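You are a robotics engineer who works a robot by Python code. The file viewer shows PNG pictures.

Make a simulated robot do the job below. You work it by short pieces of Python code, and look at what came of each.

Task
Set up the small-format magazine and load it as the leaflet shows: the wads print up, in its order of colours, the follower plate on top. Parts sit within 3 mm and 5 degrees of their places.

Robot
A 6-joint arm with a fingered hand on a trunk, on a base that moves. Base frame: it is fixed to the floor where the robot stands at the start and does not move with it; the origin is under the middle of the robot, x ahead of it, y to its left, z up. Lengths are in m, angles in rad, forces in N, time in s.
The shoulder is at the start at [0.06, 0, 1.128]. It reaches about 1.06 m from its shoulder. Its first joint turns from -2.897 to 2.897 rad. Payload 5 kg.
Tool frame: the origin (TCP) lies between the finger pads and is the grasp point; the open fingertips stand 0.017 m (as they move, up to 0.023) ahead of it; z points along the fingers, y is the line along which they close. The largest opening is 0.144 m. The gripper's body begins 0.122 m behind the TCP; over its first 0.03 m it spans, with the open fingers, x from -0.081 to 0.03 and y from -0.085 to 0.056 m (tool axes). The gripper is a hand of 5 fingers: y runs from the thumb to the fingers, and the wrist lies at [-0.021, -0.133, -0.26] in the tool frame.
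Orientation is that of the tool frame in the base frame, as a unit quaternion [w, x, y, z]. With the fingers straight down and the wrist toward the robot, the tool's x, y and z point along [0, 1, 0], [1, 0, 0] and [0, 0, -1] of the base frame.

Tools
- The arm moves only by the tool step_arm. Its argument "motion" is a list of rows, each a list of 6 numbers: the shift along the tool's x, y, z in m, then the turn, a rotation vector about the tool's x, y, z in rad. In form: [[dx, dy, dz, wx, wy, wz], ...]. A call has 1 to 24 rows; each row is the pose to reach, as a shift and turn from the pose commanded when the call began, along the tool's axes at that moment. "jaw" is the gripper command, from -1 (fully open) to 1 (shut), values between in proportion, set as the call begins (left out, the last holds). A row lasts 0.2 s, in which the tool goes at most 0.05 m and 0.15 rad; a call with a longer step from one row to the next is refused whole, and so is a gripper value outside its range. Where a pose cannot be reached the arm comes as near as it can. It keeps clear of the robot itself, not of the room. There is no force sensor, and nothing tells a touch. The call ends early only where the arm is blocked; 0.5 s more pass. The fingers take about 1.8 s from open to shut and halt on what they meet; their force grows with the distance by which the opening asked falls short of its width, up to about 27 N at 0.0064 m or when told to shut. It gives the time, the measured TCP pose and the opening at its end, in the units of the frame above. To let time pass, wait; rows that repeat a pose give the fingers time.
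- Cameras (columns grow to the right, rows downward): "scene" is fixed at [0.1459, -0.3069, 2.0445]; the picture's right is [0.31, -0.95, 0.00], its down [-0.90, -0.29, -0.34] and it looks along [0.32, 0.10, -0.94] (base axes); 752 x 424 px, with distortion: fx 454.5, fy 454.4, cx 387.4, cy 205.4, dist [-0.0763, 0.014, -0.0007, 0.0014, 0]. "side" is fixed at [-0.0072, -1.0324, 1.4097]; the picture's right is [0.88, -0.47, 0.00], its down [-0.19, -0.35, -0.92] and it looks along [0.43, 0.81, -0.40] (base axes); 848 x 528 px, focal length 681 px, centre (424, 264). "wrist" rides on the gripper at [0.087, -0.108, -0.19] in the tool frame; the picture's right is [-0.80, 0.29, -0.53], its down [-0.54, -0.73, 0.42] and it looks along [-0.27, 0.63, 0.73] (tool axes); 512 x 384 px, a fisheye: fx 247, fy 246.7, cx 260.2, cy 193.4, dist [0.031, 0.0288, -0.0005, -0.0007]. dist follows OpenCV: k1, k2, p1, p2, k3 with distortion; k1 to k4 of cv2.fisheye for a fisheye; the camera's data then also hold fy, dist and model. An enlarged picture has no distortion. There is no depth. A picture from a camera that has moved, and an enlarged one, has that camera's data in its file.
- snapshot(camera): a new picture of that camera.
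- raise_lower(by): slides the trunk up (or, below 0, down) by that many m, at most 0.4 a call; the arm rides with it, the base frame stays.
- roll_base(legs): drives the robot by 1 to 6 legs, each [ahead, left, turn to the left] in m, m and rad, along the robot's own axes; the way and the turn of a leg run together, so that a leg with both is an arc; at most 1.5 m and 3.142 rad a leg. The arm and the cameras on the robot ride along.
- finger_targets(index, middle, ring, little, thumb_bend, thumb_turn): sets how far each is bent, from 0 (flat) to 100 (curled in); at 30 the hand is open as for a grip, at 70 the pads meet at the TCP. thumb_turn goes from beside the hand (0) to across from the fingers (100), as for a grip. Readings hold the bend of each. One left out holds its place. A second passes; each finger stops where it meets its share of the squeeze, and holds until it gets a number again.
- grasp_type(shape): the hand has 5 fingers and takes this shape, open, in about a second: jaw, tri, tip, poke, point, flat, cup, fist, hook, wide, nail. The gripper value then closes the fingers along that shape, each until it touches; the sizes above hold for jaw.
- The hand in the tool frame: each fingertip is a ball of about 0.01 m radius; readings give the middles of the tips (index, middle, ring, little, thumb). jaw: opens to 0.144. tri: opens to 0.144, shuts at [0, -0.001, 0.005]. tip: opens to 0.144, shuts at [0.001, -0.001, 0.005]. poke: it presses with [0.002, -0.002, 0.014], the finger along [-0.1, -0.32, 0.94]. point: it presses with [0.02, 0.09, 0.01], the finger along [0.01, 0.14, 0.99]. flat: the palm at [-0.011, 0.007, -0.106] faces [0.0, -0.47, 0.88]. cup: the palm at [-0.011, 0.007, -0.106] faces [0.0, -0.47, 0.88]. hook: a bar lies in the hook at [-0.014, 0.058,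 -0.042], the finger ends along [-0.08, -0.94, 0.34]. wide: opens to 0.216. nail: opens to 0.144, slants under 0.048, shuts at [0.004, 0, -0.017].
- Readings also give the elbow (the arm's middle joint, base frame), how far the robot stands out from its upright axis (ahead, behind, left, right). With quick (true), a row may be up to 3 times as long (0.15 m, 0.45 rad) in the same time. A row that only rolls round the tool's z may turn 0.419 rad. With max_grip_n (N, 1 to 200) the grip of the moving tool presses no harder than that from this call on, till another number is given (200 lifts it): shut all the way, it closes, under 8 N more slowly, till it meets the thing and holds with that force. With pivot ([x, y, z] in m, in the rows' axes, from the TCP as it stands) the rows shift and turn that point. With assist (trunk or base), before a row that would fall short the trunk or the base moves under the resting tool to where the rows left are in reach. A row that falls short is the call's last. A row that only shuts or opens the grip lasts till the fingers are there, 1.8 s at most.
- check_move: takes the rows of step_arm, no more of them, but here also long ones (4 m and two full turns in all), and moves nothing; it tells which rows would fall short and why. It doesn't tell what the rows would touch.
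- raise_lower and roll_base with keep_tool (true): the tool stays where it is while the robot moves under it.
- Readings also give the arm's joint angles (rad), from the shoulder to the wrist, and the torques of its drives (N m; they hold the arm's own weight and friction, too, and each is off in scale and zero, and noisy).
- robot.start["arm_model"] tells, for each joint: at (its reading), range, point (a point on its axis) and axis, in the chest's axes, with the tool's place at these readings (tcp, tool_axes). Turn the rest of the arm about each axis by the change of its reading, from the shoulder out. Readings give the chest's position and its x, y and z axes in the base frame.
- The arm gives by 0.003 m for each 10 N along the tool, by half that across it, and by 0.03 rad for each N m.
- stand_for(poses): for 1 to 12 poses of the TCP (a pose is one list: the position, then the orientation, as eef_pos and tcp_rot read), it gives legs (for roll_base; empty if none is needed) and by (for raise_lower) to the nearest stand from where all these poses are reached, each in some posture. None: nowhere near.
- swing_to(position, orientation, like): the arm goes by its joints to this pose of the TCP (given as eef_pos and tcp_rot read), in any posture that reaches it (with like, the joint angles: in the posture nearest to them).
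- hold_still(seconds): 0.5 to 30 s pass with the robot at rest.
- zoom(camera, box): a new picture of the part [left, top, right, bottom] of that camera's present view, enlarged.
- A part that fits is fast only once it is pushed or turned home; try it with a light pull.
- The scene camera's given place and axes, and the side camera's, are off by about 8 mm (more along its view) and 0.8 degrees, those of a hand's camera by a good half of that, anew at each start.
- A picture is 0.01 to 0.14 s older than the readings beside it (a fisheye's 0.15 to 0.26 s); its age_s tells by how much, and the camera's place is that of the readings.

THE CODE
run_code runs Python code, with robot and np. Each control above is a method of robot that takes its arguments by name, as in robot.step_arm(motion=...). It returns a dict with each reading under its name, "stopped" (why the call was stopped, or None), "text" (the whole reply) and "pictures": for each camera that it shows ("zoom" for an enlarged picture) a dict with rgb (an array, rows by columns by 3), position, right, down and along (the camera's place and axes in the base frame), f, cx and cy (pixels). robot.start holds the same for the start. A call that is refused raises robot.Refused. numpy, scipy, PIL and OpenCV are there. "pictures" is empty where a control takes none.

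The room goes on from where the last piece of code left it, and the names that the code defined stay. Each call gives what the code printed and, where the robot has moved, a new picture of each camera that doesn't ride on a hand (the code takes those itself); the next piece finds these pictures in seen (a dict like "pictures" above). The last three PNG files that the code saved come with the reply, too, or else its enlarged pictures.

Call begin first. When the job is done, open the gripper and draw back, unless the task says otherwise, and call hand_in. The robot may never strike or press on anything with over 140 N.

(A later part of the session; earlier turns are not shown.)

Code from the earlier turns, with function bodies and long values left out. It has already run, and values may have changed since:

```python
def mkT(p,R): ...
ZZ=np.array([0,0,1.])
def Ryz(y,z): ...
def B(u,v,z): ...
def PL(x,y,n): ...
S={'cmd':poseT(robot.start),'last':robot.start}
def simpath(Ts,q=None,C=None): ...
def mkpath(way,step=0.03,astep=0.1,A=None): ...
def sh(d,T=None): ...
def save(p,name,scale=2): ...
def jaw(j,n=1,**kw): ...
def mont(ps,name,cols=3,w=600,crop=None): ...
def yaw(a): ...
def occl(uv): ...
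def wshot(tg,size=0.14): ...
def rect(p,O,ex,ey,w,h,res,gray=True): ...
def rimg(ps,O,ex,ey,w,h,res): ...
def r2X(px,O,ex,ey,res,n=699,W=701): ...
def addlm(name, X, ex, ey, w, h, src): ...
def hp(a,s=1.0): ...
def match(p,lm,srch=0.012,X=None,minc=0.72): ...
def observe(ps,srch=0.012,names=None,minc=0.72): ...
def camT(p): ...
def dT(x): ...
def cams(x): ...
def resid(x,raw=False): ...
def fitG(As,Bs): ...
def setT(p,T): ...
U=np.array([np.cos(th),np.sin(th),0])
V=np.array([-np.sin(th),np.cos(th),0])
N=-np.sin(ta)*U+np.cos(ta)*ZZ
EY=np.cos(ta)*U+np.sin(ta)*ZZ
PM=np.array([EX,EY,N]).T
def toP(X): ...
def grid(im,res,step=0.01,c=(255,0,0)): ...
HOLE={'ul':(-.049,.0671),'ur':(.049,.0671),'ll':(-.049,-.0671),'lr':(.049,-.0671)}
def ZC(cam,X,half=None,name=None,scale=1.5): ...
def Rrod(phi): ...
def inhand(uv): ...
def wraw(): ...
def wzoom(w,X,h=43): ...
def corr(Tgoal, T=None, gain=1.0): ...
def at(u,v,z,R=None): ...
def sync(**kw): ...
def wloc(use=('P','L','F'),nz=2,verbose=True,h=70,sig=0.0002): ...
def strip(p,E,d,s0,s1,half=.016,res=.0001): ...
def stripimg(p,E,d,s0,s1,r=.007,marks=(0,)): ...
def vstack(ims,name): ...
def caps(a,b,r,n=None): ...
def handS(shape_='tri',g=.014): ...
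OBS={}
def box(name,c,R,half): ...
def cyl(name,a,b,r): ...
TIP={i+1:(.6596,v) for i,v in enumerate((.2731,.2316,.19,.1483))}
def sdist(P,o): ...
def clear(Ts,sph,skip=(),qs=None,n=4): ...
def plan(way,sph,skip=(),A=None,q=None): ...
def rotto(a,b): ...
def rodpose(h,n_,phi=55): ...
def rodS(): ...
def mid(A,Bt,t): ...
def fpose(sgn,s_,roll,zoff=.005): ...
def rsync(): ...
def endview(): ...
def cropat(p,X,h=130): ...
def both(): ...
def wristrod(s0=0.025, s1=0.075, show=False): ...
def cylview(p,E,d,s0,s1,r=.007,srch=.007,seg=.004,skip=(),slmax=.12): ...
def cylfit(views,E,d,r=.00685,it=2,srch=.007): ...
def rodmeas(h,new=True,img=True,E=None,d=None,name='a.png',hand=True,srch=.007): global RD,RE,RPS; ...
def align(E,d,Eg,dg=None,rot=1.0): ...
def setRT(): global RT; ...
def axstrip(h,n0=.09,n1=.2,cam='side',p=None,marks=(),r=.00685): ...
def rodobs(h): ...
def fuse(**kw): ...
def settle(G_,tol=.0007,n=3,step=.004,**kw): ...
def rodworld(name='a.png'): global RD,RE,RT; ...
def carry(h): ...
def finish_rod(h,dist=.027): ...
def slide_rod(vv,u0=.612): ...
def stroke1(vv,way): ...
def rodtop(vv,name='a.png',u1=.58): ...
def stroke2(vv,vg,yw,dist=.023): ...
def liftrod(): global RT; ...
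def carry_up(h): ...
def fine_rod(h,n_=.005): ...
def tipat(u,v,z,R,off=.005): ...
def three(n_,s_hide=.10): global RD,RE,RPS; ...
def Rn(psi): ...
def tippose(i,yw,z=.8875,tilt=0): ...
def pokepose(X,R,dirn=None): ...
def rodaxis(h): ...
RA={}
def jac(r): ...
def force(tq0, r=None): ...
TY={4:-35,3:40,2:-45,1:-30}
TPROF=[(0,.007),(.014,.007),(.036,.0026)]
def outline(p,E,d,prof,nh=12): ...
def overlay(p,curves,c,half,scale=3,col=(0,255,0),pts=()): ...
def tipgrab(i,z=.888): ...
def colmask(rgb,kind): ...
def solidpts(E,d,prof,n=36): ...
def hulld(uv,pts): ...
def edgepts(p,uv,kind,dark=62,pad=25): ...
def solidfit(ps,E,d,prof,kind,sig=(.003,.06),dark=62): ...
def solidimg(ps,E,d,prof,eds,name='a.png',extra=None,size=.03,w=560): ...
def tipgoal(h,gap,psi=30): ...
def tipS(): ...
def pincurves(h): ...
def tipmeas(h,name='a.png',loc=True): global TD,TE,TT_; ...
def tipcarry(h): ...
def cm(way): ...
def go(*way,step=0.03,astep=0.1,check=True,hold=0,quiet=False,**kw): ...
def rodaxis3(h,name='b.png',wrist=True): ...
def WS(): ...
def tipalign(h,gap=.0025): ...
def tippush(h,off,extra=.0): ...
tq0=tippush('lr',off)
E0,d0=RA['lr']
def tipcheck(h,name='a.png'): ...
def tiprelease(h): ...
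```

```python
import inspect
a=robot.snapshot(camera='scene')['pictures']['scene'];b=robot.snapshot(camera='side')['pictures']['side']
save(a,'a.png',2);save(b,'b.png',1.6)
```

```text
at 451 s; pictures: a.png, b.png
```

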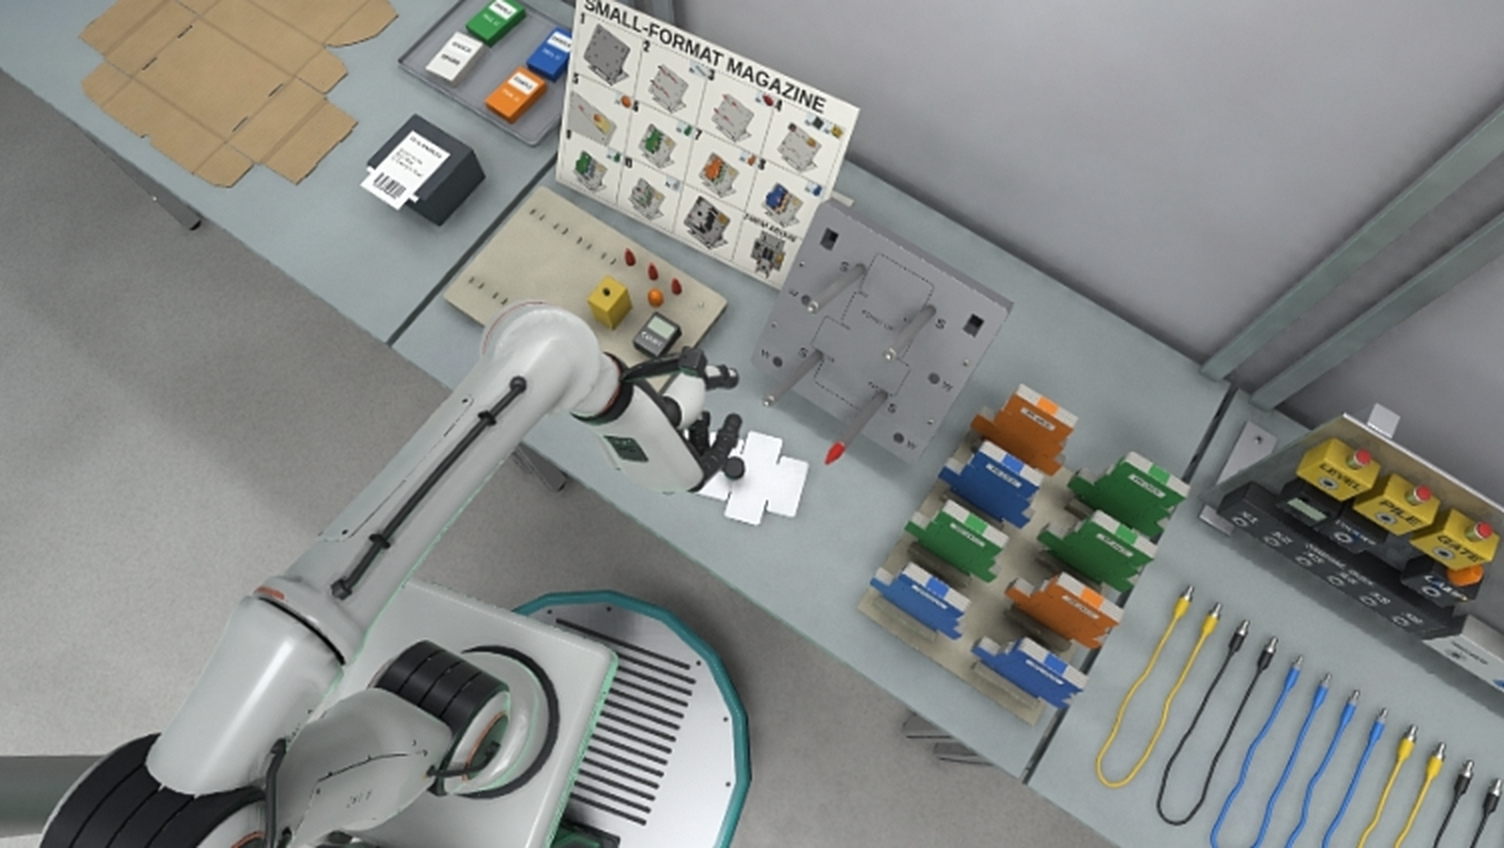

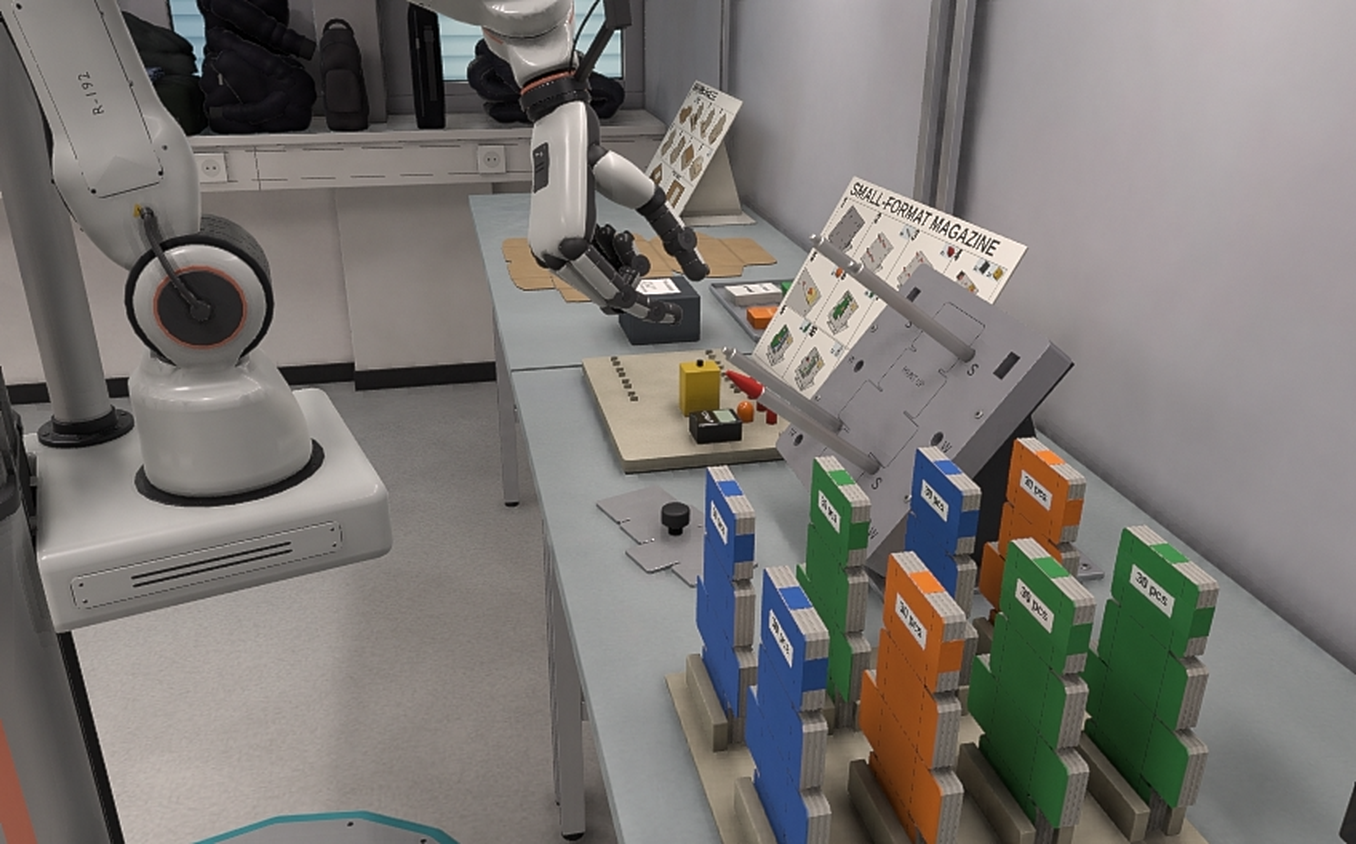

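```python
def tipfetchway(i):
    return [mkT(B(.49,.08,1.13),mid(S['cmd'],mkT(B(.47,.08,1.13),yaw(-90)@Ryz(U,-ZZ)),.7)[:3,:3]), sh(ZZ*.12-U*.03,tippose(i,TY[i])), sh(ZZ*.045,tippose(i,TY[i]))]
for i in (3,):
    w=[mkT(B(.47,.08,1.13),yaw(-90)@Ryz(U,-ZZ)), sh(ZZ*.12-U*.03,tippose(i,TY[i])), sh(ZZ*.045,tippose(i,TY[i])),tippose(i,TY[i])]
    q=plan(w,handS('tip',.026),skip=('tip3',))
    Ts=mkpath(w,.015,.06);ok,_,q,e,qs=simpath(Ts);qs=np.array(qs);print(qs[:,1].min(),qs[:,6].min(),qs[:,6].max())
print(S['cmd'],S['last']['joint angles'])
```

```text
reach True 70 70 [ 0.13  0.51  0.    1.87  0.95  0.44 -1.6 ] min|q6| 0.42 max|q6| 1.92 min q4 1.86
    ('tray', np.float64(1.0), 69, [0.001, 0.023, 0.006])
    ('lamp', np.float64(12.3), 69, [0.0, -0.023, 0.004])
    ('tip2', np.float64(12.4), 69, [0.001, 0.027, -0.003])
    ('counter', np.float64(14.2), 69, [0.0, -0.04, -0.02])
-0.3546279037788308 -1.599963358384072 2.699853475270289
[[ 0.0706 -0.6906  0.7198  0.464 ]
 [-0.9182 -0.3269 -0.2236 -0.1594]
 [ 0.3898 -0.6451 -0.6572  1.1182]
 [ 0.      0.      0.      1.    ]] [0.127, -0.365, 0.0, 2.292, -0.754, 1.213, 2.765]
at 451 s; pictures: none, as the robot has not moved
```

```python
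i=3
go(mkT(B(.47,.08,1.13),yaw(-90)@Ryz(U,-ZZ)), sh(ZZ*.12-U*.03,tippose(i,TY[i])), sh(ZZ*.045,tippose(i,TY[i])),jaw=.64,astep=.13)
T=settle(sh(ZZ*.045,tippose(i,TY[i])),tol=.001,n=2)
print(S['last']['opening'])
pa=wzoom(S['w'],B(*TIP[i],.888),50);pb=ZC('side',B(*TIP[i],.9));pc=ZC('scene',B(*TIP[i],.9))
mont([pa,pb,pc],'a.png',3,600)
```

```text
B [0.6588 0.1919 0.9335] err mm [-0.8  1.9  1. ] deg [ 0.33 -0.1   0.01] open 0.0241 q [ 0.13  0.42  0.    1.87  0.76  0.5  -1.43] stop None
settle [-0.8  1.6  0.6] deg [ 0.33 -0.08  0.01] | read [-0.8  2.   0.8]
settle [ 0.8 -0.8 -0.4] deg [ 0.33 -0.06  0.03] | read [ 1.6 -1.2 -0.5]
0.0241
at 462 s; pictures: scene, side, a.png
```

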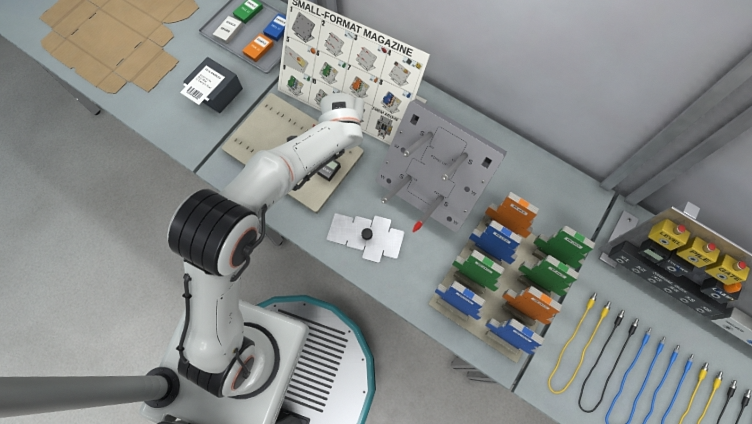

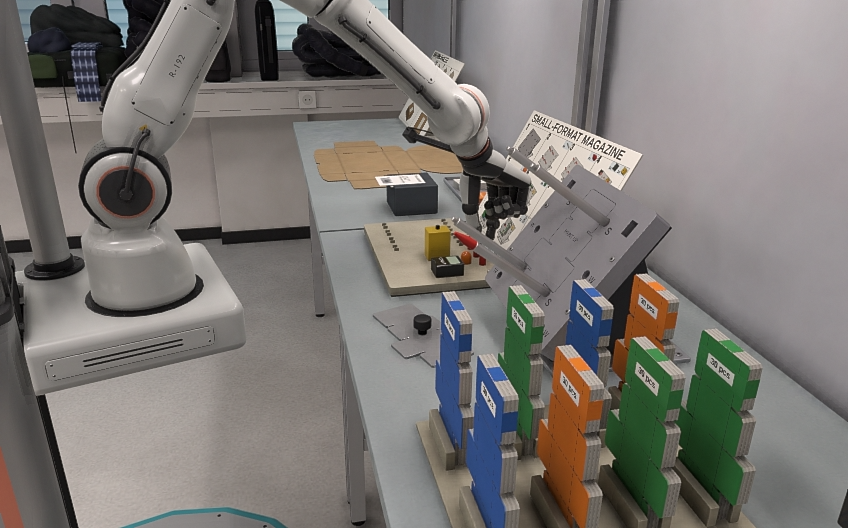

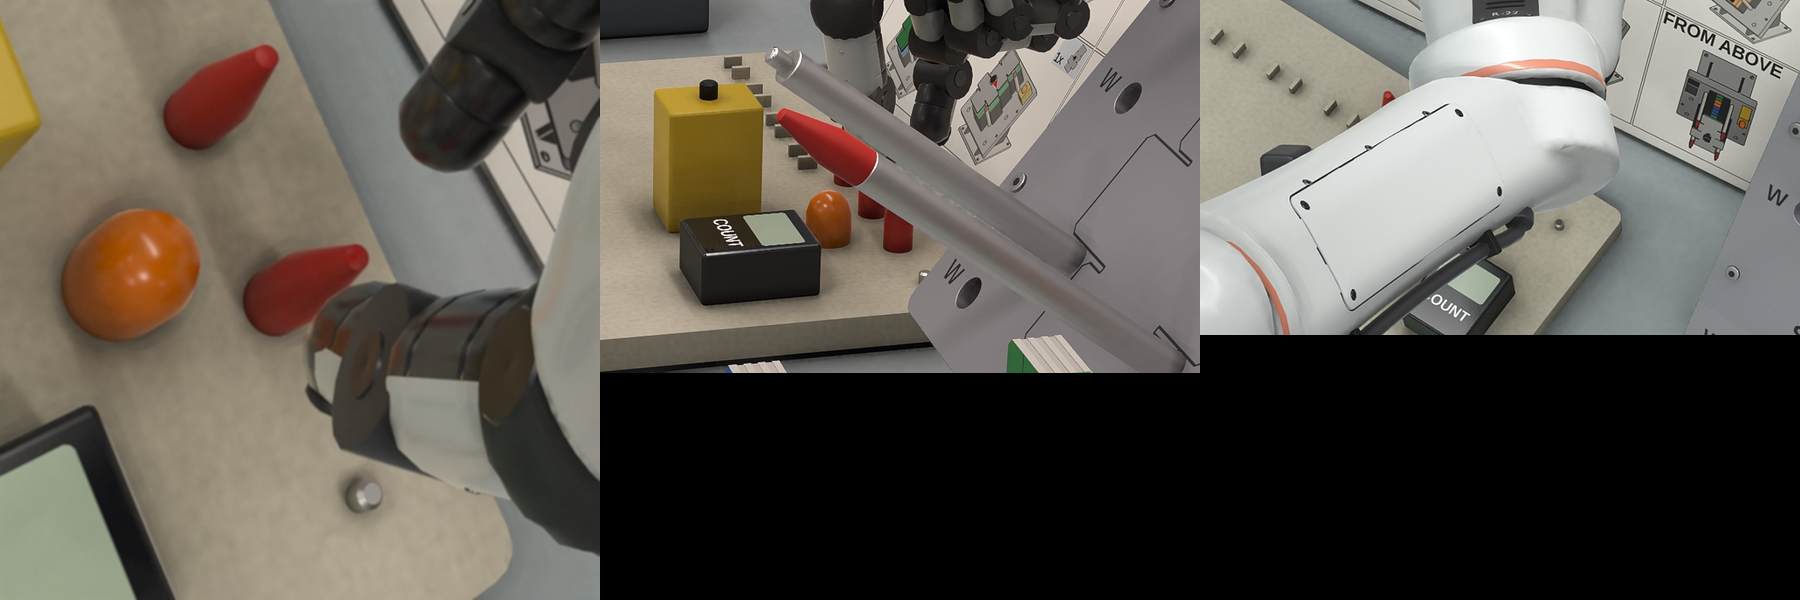

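```python
tipgrab(3)
```

```text
settle [-0.5 -0.1  0.3] deg [-0.16 -0.2   0.02] | read [-0.8 -1.  -0.3]
0.0056 [0.0007, 0.0134, 0.007] [0.0003, -0.0173, 0.0047]
 B [0.6615 0.1894 0.9044] err mm [ 0.9 -0.1  0.4] deg [-0.51  0.28  0.01] open 0.0056 q [ 0.13  0.48  0.    1.86  0.83  0.46 -1.49] stop None
0.0056 [0.0007, 0.0134, 0.007] [0.0003, -0.0173, 0.0047]
at 471 s; pictures: scene, side, a.png
```

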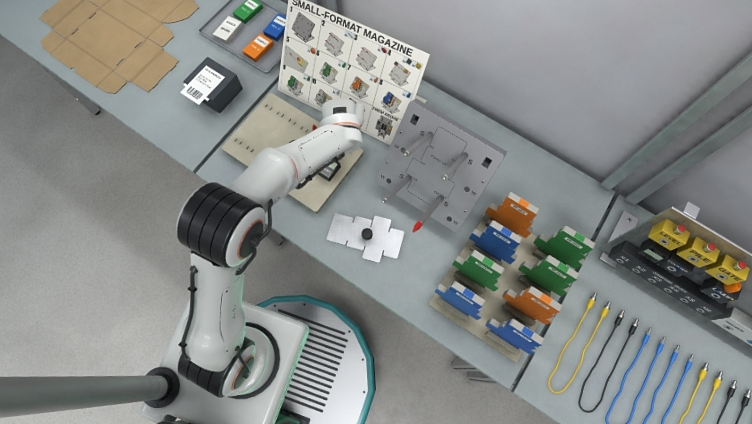

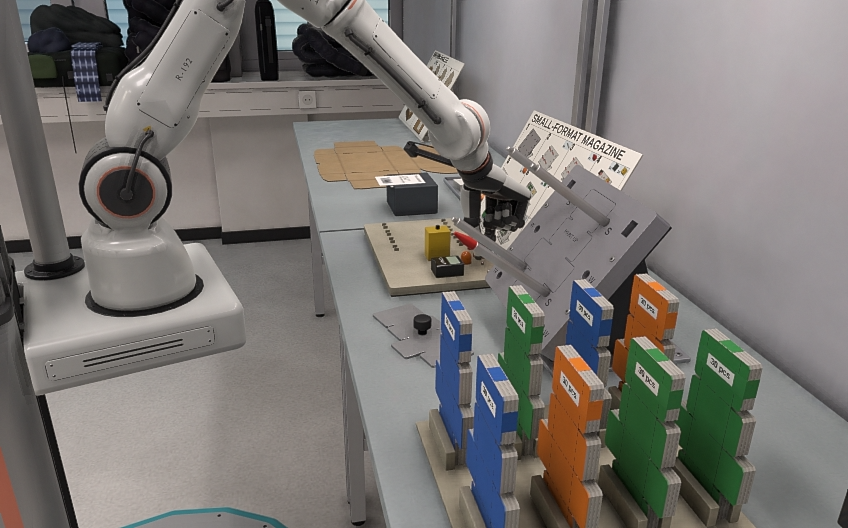

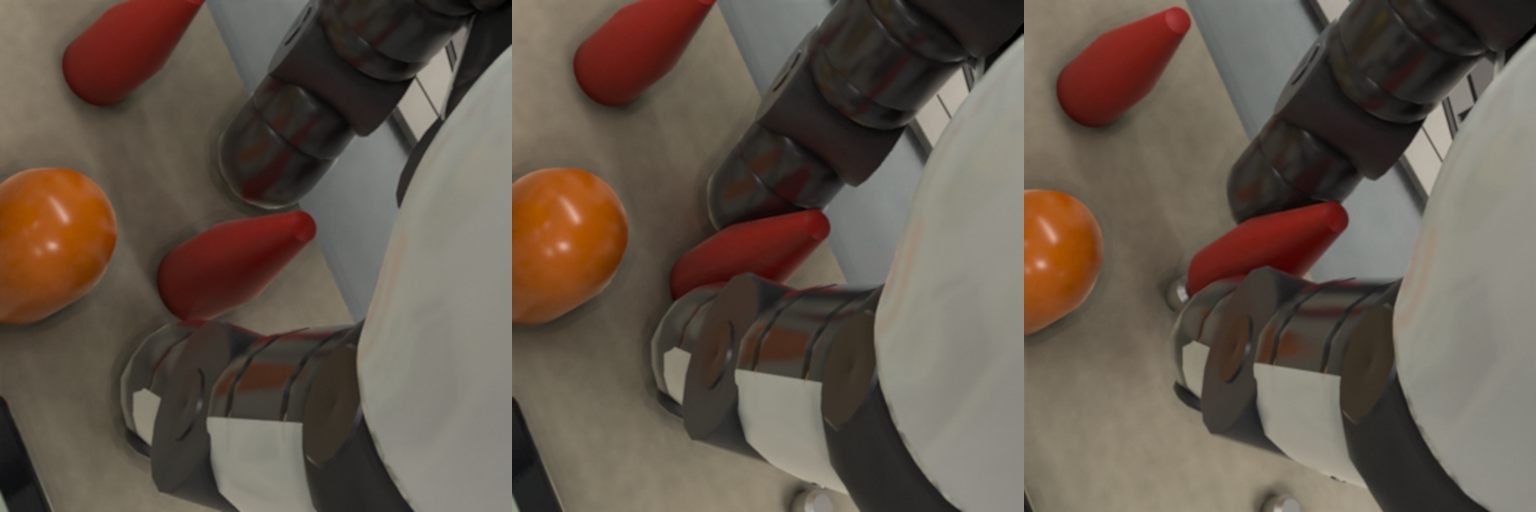

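```python
OBS.pop('tip3',None)
TT_=(np.array([.001,-.0015,.0193]),np.array([0,0,-1.]))
def tipcarry(h):
    G1=tipgoal(h,.03);C=S['cmd']
    return [sh(ZZ*.06),mkT(B(.57,.14,1.02),C[:3,:3]),mkT(B(.50,.08,1.10 if h[0]=='l' else 1.22),mid(C,G1,.6)[:3,:3]),sh(V*.04,G1),G1,tipgoal(h,.012)]
def chk(w,sph,skip=()):
    q=plan(w,sph,skip);Ts=mkpath(w,.015,.06);ok,_,q,e,qs=simpath(Ts);qs=np.array(qs);print('q2min',qs[:,1].min().round(2),'q7',qs[:,6].min().round(2),qs[:,6].max().round(2))
sp=np.r_[handS('tip',.012),np.array(caps((0,0,.013),(0,0,-.012),.007))]
chk(tipcarry('ll'),sp,('tray',))
```

```text
reach False 54 67 [-0.01 -0.27  0.    2.26 -0.67  1.2  -3.  ] min|q6| 0.48 max|q6| 1.34 min q4 1.84
    ('tip2', np.float64(17.8), 0, [0.001, 0.016, 0.006])
    ('lamp', np.float64(23.0), 0, [0.0, -0.016, 0.004])
    ('counter', np.float64(35.1), 0, [0.0, -0.016, 0.004])
    ('table', np.float64(49.0), 0, [0.0, 0.0, 0.013])
q2min -0.25 q7 -3.0 -1.33
at 471 s; pictures: none, as the robot has not moved
```

```python
def tipcarry(h):
    G1=tipgoal(h,.03);C=S['cmd'];Rm=yaw(-90)@Ryz(U,-ZZ)
    return [sh(ZZ*.06),mkT(B(.58,.16,1.03),C[:3,:3]),mkT(B(.50,.10,1.10 if h[0]=='l' else 1.2),Rm),sh(V*.05+ZZ*.01,G1),G1,tipgoal(h,.012)]
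chk(tipcarry('ll'),sp,('tray',))
```

```text
reach True 79 79 [ 0.23 -0.35  0.    2.4  -0.69  0.94  2.82] min|q6| 0.44 max|q6| 1.85 min q4 1.84
    ('Rll', np.float64(6.9), 78, [0.0, 0.0, 0.013])
    ('tip2', np.float64(17.8), 0, [0.001, 0.016, 0.006])
    ('lamp', np.float64(23.0), 0, [0.0, -0.016, 0.004])
    ('counter', np.float64(35.1), 0, [0.0, -0.016, 0.004])
q2min -0.41 q7 -1.48 2.92
at 471 s; pictures: none, as the robot has not moved
```

```python
h='ll'
w=tipcarry(h);go(*w[:-1],astep=.12);go(w[-1],step=.008,hold=1)
off=tipmeas(h);rodaxis3(h)
```

```text
B [ 0.4859 -0.0514  1.0902] err mm [-1.4  1.1  1.8] deg [-0.23  0.14 -0.02] open 0.0055 q [ 0.21 -0.4   0.    2.41 -0.7   1.    2.79] stop None
 B [ 0.5011 -0.0528  1.08  ] err mm [-0.7 -0.4  2.5] deg [-0.2   0.03 -0.18] open 0.0055 q [ 0.21 -0.34  0.    2.39 -0.71  0.96  2.83] stop None
tip base: gap to pin end 12.8 mm off [-0.46  2.06] tilt [ 1.3 -0.3] in tool [ 0.0018 -0.0023  0.02  ] [ 0.017  0.021 -1.   ] [44, 100]
ll axis at plate [-0.05 -0.23] at end [ 0.49 -2.44] [ 0.12  0.2  -0.03 -0.04 -0.12 -0.17]
at 482 s; pictures: scene, side, a.png, b.png
```

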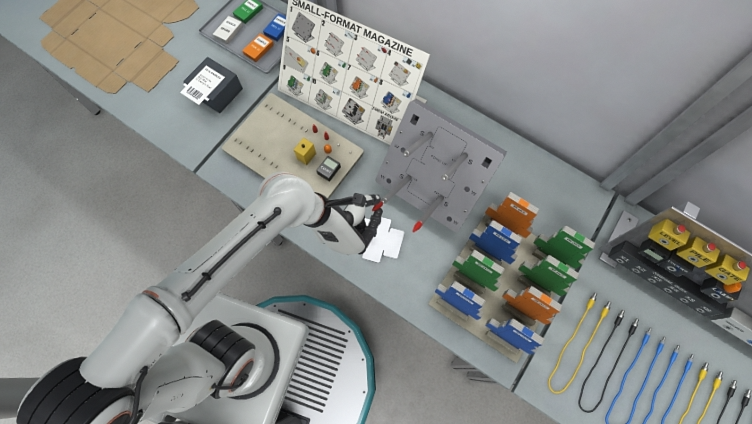

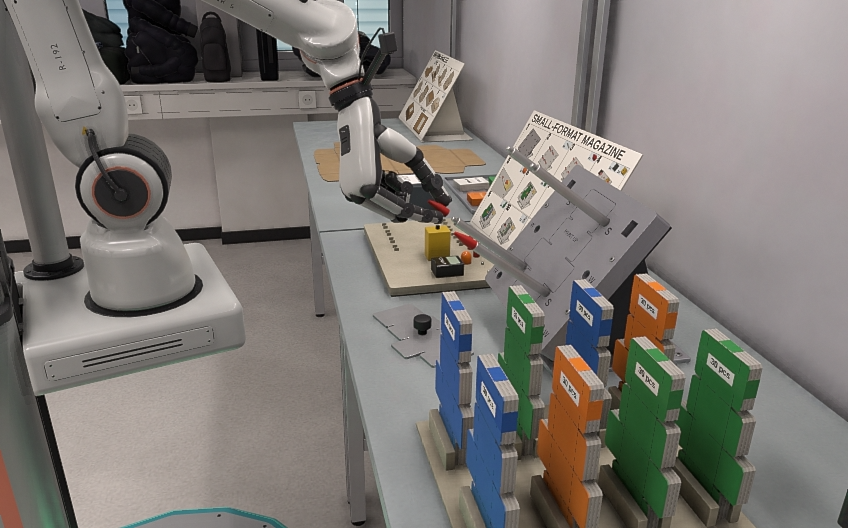

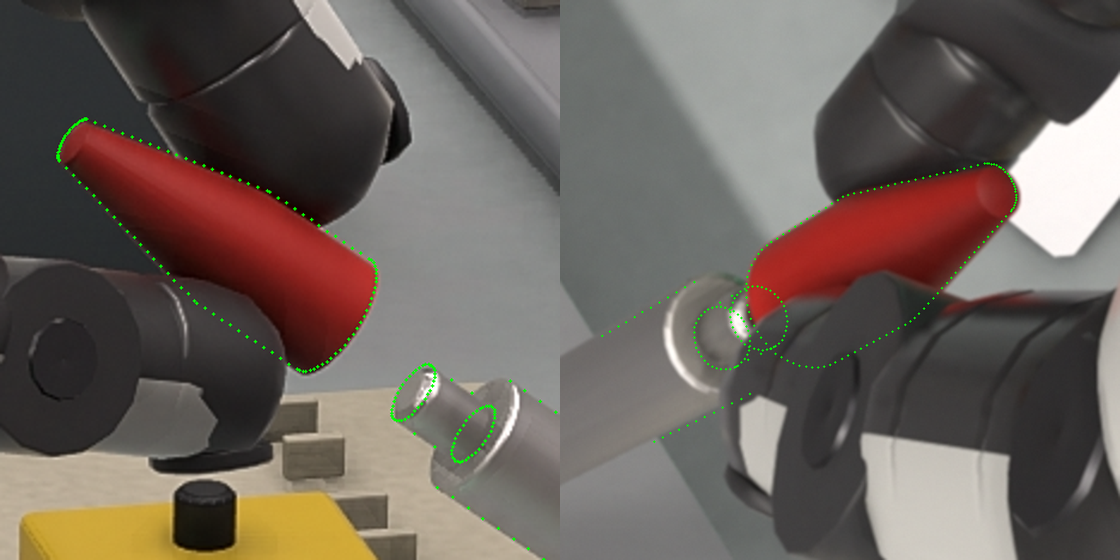

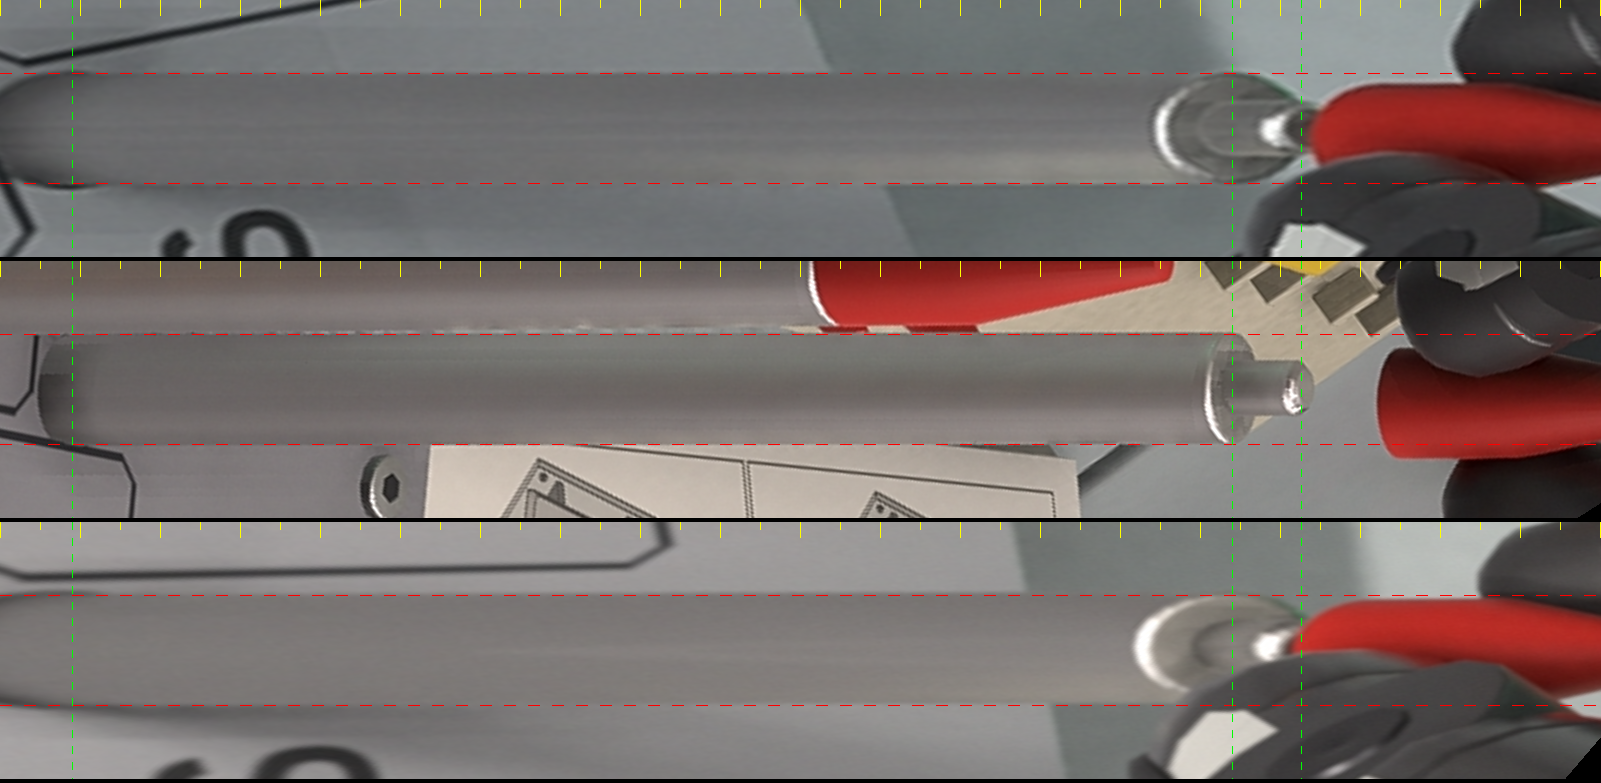

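```python
off=tipalign(h);tq0=tippush(h,off)
```

```text
tip base: gap to pin end 2.5 mm off [0.01 0.27] tilt [-0.   0.8] in tool [ 0.0019 -0.0023  0.0198] [ 0.013  0.004 -1.   ] [55, 100]
F [-1.3  0.3 -2. ]
tip base: gap to pin end -2.0 mm off [-0.09 -0.3 ] tilt [-2.4  0.8] in tool [ 0.0025 -0.0022  0.0192] [-0.023 -0.018 -1.   ] [68, 108]
at 485 s; pictures: scene, side, a.png, b.png
```

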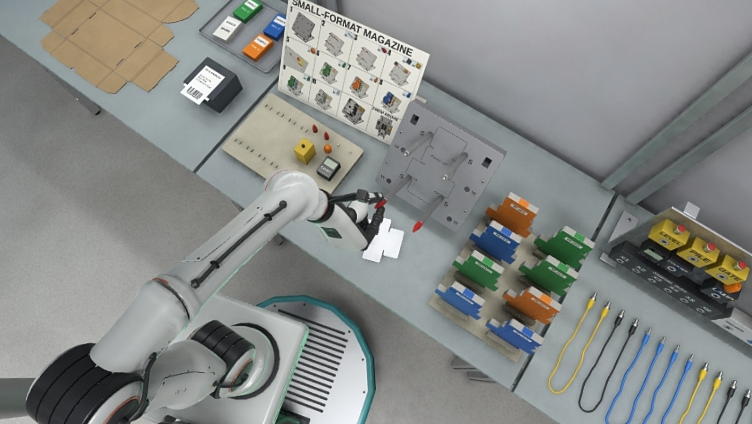

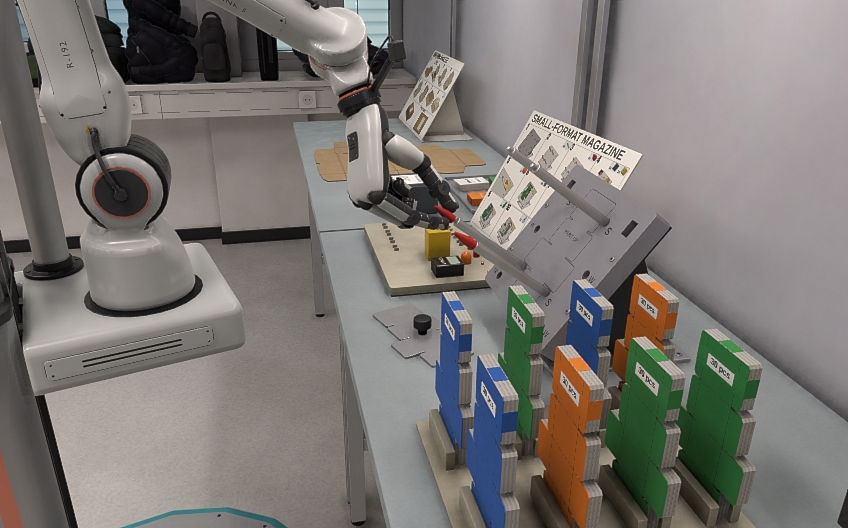

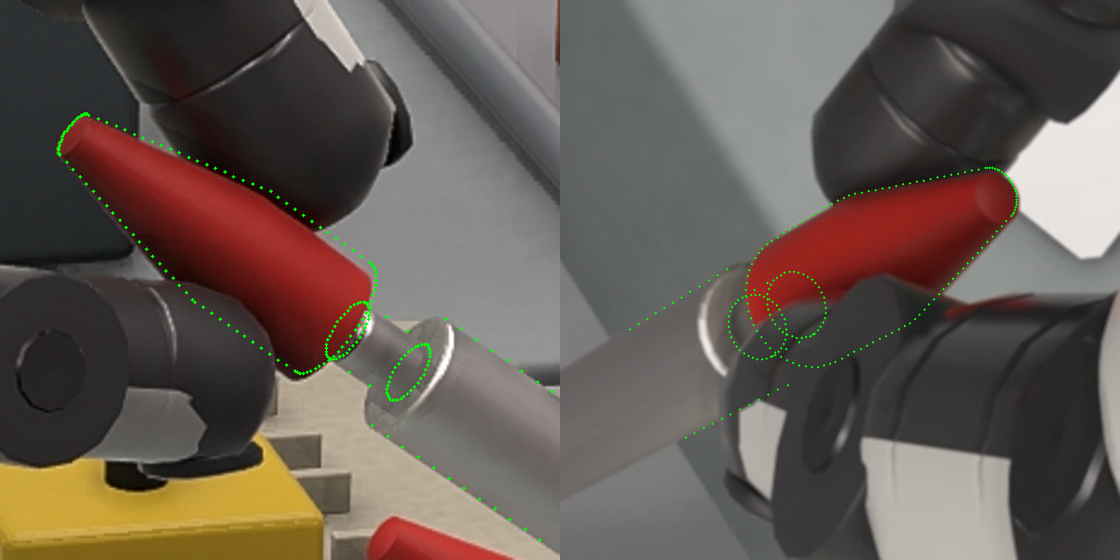

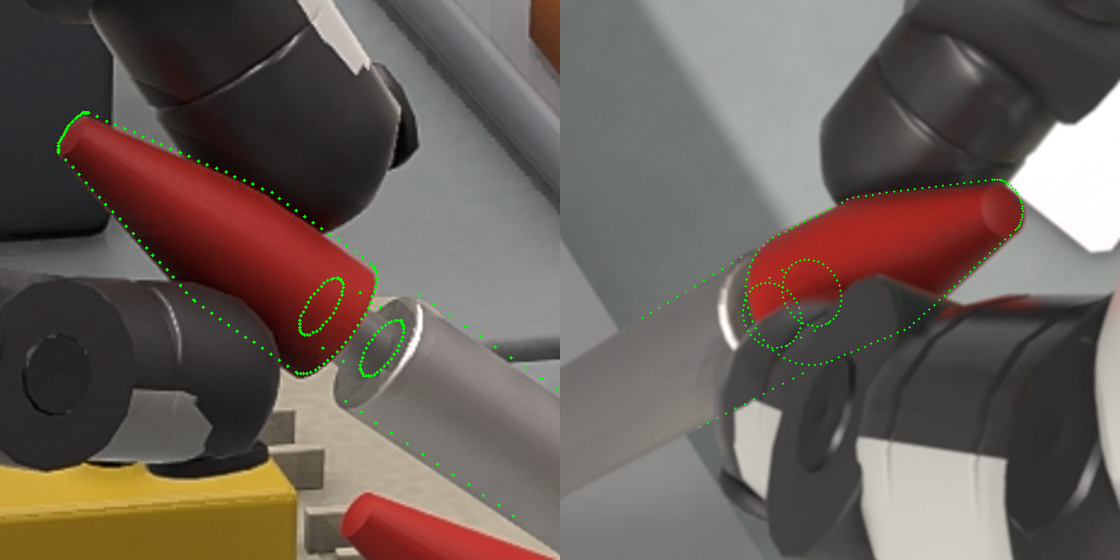

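```python
def tiphome(h,tq0):
    E0,d0=RA[h];jaw(1,2,max_grip_n=10)
    for k in range(5):
        gap=(TE-E0)@d0-.1826
        st=min(.004,gap+.0086+.0015)
        go(sh(-d0*st),step=.0012,hold=1,quiet=True);F=force(tq0)@PM;print('F',F.round(1),S['last']['opening'])
        tipmeas(h,'b.png');gap=(TE-E0)@d0-.1826
        if gap<-.008 and F[2]<-3.5: break
        if TT_[0][2]<.012: print('slipped far');break
tiphome(h,tq0)
```

```text
F [ 0.8  0.1 -7.4] 0.006
tip base: gap to pin end -4.1 mm off [0.12 0.1 ] tilt [ 0.1 -2.5] in tool [ 0.0022 -0.0025  0.0191] [-0.014  0.053 -0.999] [71, 101]
F [-0.5  0.9 -4.3] 0.006
tip base: gap to pin end -8.0 mm off [0.3  0.34] tilt [ 0.5 -1.2] in tool [ 0.0018 -0.0022  0.0191] [ 0.003  0.037 -0.999] [83, 96]
F [-1.3  1.3 -6.5] 0.0066
tip base: gap to pin end -8.0 mm off [-0.24  0.13] tilt [ 0.7 -0.4] in tool [ 0.0018 -0.0022  0.0186] [ 0.014  0.027 -1.   ] [79, 95]
F [  0.2  -0.3 -13. ] 0.0067
tip base: gap to pin end -8.1 mm off [-0.53 -0.17] tilt [ 0.6 -0.4] in tool [ 0.0019 -0.0024  0.0181] [ 0.014  0.024 -1.   ] [77, 98]
at 492 s; pictures: scene, side, b.png
```

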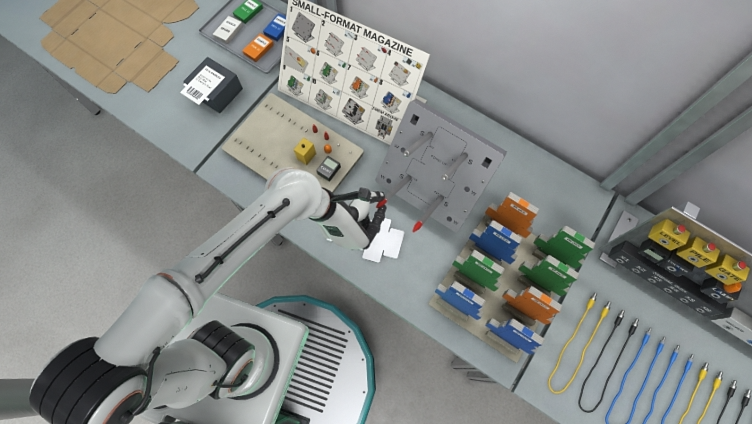

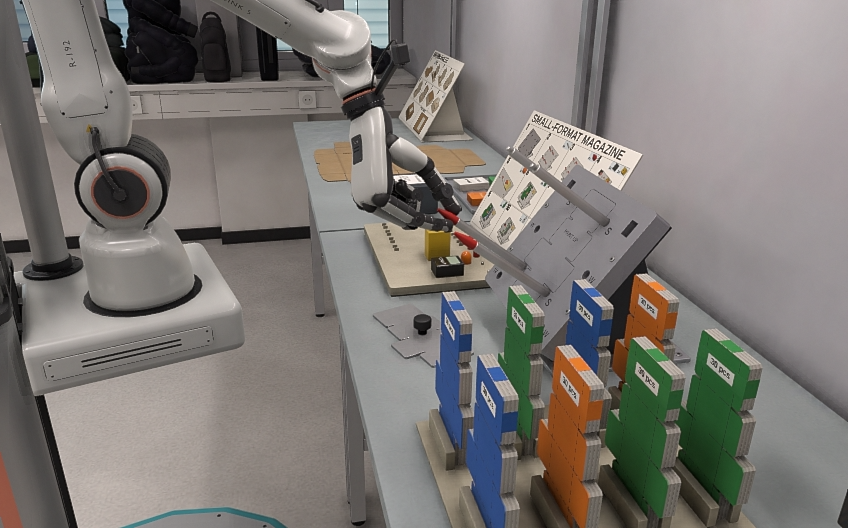

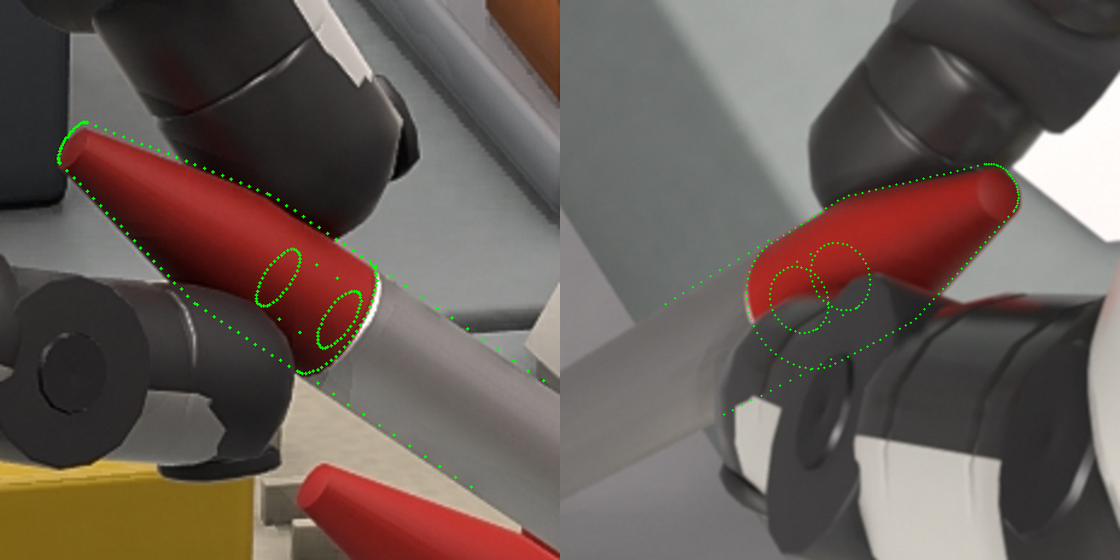

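```python
go(sh(RA[h][1]*.003),step=.0015,quiet=True)
tiprelease(h);tipcheck(h)
i=2
w=[mkT(B(.50,.10,1.13),yaw(-90)@Ryz(U,-ZZ)), sh(ZZ*.12-U*.03,tippose(i,TY[i])), sh(ZZ*.045,tippose(i,TY[i])),tippose(i,TY[i])]
chk(w,handS('tip',.026),skip=('tip2',))
```

```text
Traceback (most recent call last):
  File "code104", line 2, in <module>
    tiprelease(h);tipcheck(h)
    ~~~~~~~~~~^^^
  File "code92", line 11, in tiprelease
    go(sh(d0*.01+V*.12+ZZ*.03),step=.025,hold=1)
    ~~^^^^^^^^^^^^^^^^^^^^^^^^^^^^^^^^^^^^^^^^^^
  File "code86", line 6, in go
    if not ok: raise Stop(f'path fails at {i}/{len(Ts)} q={q.round(2)} e={e:.4f}')
               ^^^^^^^^^^^^^^^^^^^^^^^^^^^^^^^^^^^^^^^^^^^^^^^^^^^^^^^^^^^^^^^^^^^
Stop: path fails at 4/7 q=[-0.1  -0.36  0.    2.31 -0.81  1.23  3.  ] e=0.0053
at 496 s; pictures: scene, side
```

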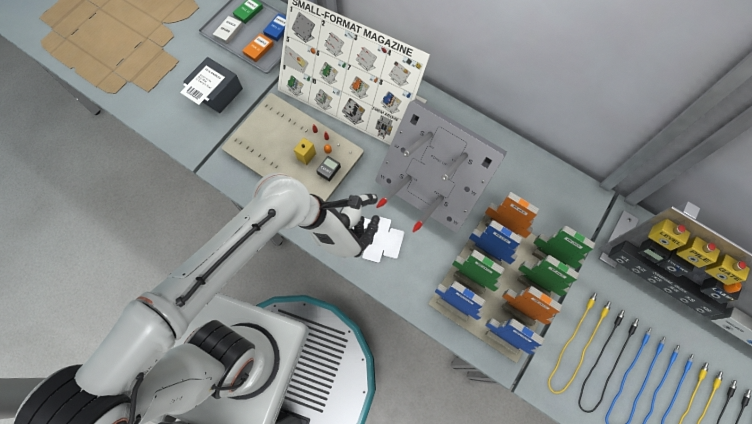

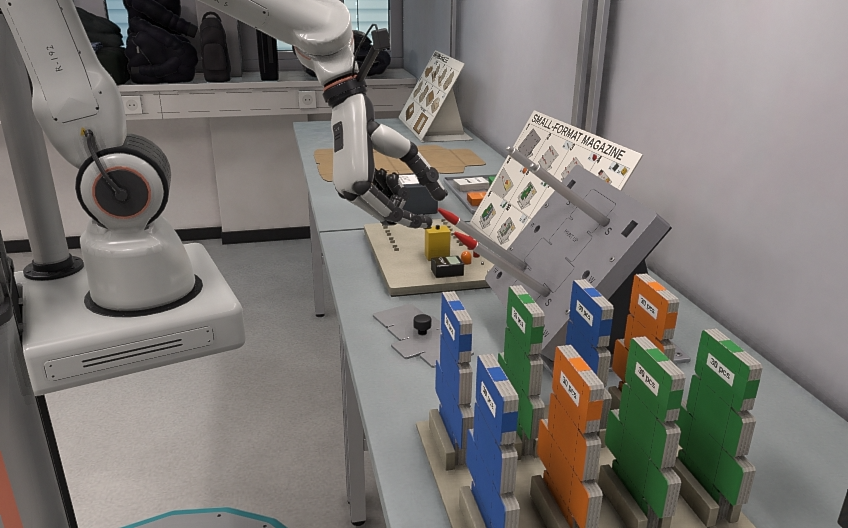

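```python
cyl('T'+h,PL(HOLE[h][0],HOLE[h][1]-.003,.15),PL(HOLE[h][0],HOLE[h][1]-.004,.176),.007)
tipcheck(h)
i=2
w=[sh(N*.008+V*.025+ZZ*.005),mkT(B(.50,.10,1.13),yaw(-90)@Ryz(U,-ZZ)), sh(ZZ*.12-U*.03,tippose(i,TY[i])), sh(ZZ*.045,tippose(i,TY[i])),tippose(i,TY[i])]
chk(w,handS('tip',.028),skip=('tip2','tray'))
```

```text
ll axis at plate [-0.12 -0.16] at end [ 0.22 -2.55] [-0.  0.  0. -0.]
ll tip base above shoulder 0.24 mm off [-0.04 -0.03] tilt [0.7 0. ]
reach True 49 49 [-0.27  0.63  0.    1.67 -1.13  1.02  1.63] min|q6| 1.02 max|q6| 1.94 min q4 1.65
    ('yellow', np.float64(8.8), 48, [0.0, -0.055, -0.056])
    ('Tll', np.float64(9.7), 0, [0.001, 0.024, 0.006])
    ('tip1', np.float64(10.8), 48, [0.0, -0.03, -0.004])
    ('table', np.float64(20.0), 48, [0.001, 0.024, 0.006])
q2min -0.39 q7 1.41 2.88
at 496 s; pictures: b.png, a.png
```

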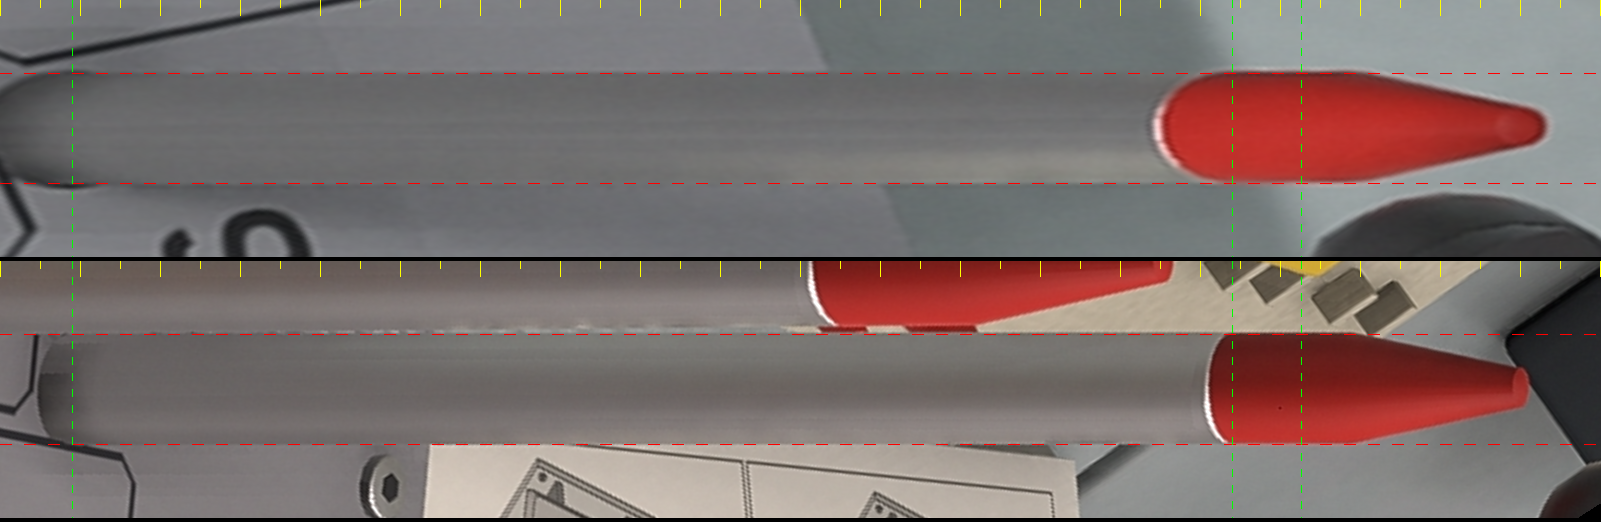

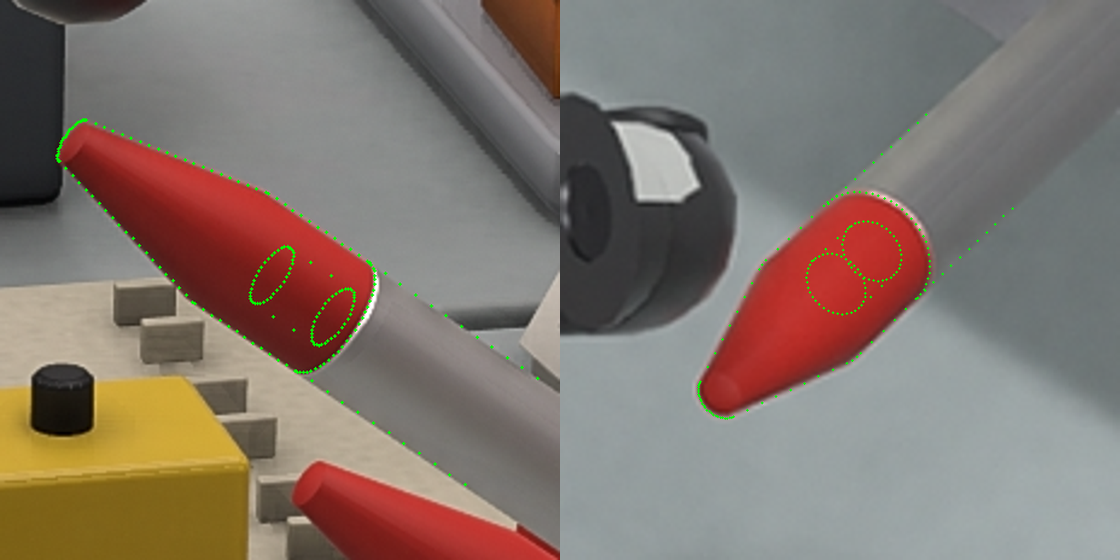

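```python
for yw in (-65,-55,-45,-35,-25):
    print(yw,clear([tippose(2,yw),sh(ZZ*.02,tippose(2,yw))],handS('tip',.025),('tip2','tray','table'),n=3))
go(w[0],step=.012,quiet=True)
go(*w[1:3],jaw=.64,astep=.13)
T=settle(sh(ZZ*.045,tippose(i,TY[i])),tol=.001,n=2)
print(S['last']['opening'])
pa=wzoom(S['w'],B(*TIP[i],.888),50);pb=ZC('side',B(*TIP[i],.9));pc=ZC('scene',B(*TIP[i],.9))
mont([pa,pb,pc],'a.png',3,600)
```

```text
-65 [('tip1', np.float64(-0.6), 0, [0.0, -0.034, -0.012]), ('lamp', np.float64(18.7), 0, [0.001, 0.022, 0.006]), ('yellow', np.float64(21.1), 0, [-0.035, 0.002, -0.066])]
-55 [('tip1', np.float64(5.3), 0, [0.0, -0.034, -0.012]), ('yellow', np.float64(18.2), 0, [0.0, -0.055, -0.056]), ('lamp', np.float64(22.3), 0, [0.001, 0.022, 0.006])]
-45 [('yellow', np.float64(9.1), 0, [0.0, -0.055, -0.056]), ('tip1', np.float64(10.9), 0, [0.0, -0.028, -0.004]), ('lamp', np.float64(20.1), 0, [0.0, -0.022, 0.004])]
-35 [('yellow', np.float64(1.3), 0, [0.0, -0.055, -0.056]), ('tip1', np.float64(15.5), 0, [0.0, -0.022, 0.004]), ('lamp', np.float64(16.5), 0, [0.0, -0.022, 0.004])]
-25 [('yellow', np.float64(-3.1), 0, [0.0, -0.055, -0.056]), ('lamp', np.float64(12.6), 0, [0.0, -0.022, 0.004]), ('tip1', np.float64(19.4), 0, [0.0, -0.022, 0.004])]
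 B [0.6318 0.2305 1.0076] err mm [ 2.2 -1.1  0.1] deg [-0.23  0.4  -0.3 ] open 0.0238 q [-0.3   0.4   0.    1.69 -1.09  1.23  1.4 ] stop None
settle [ 1.1  0.8 -0. ] deg [-0.35  0.37 -0.31] | read [1.2 0.7 0. ]
settle [-0.4  0.3  0.2] deg [-0.15  0.02  0.24] | read [0.  0.2 0.5]
0.0238
at 508 s; pictures: scene, side, a.png
```

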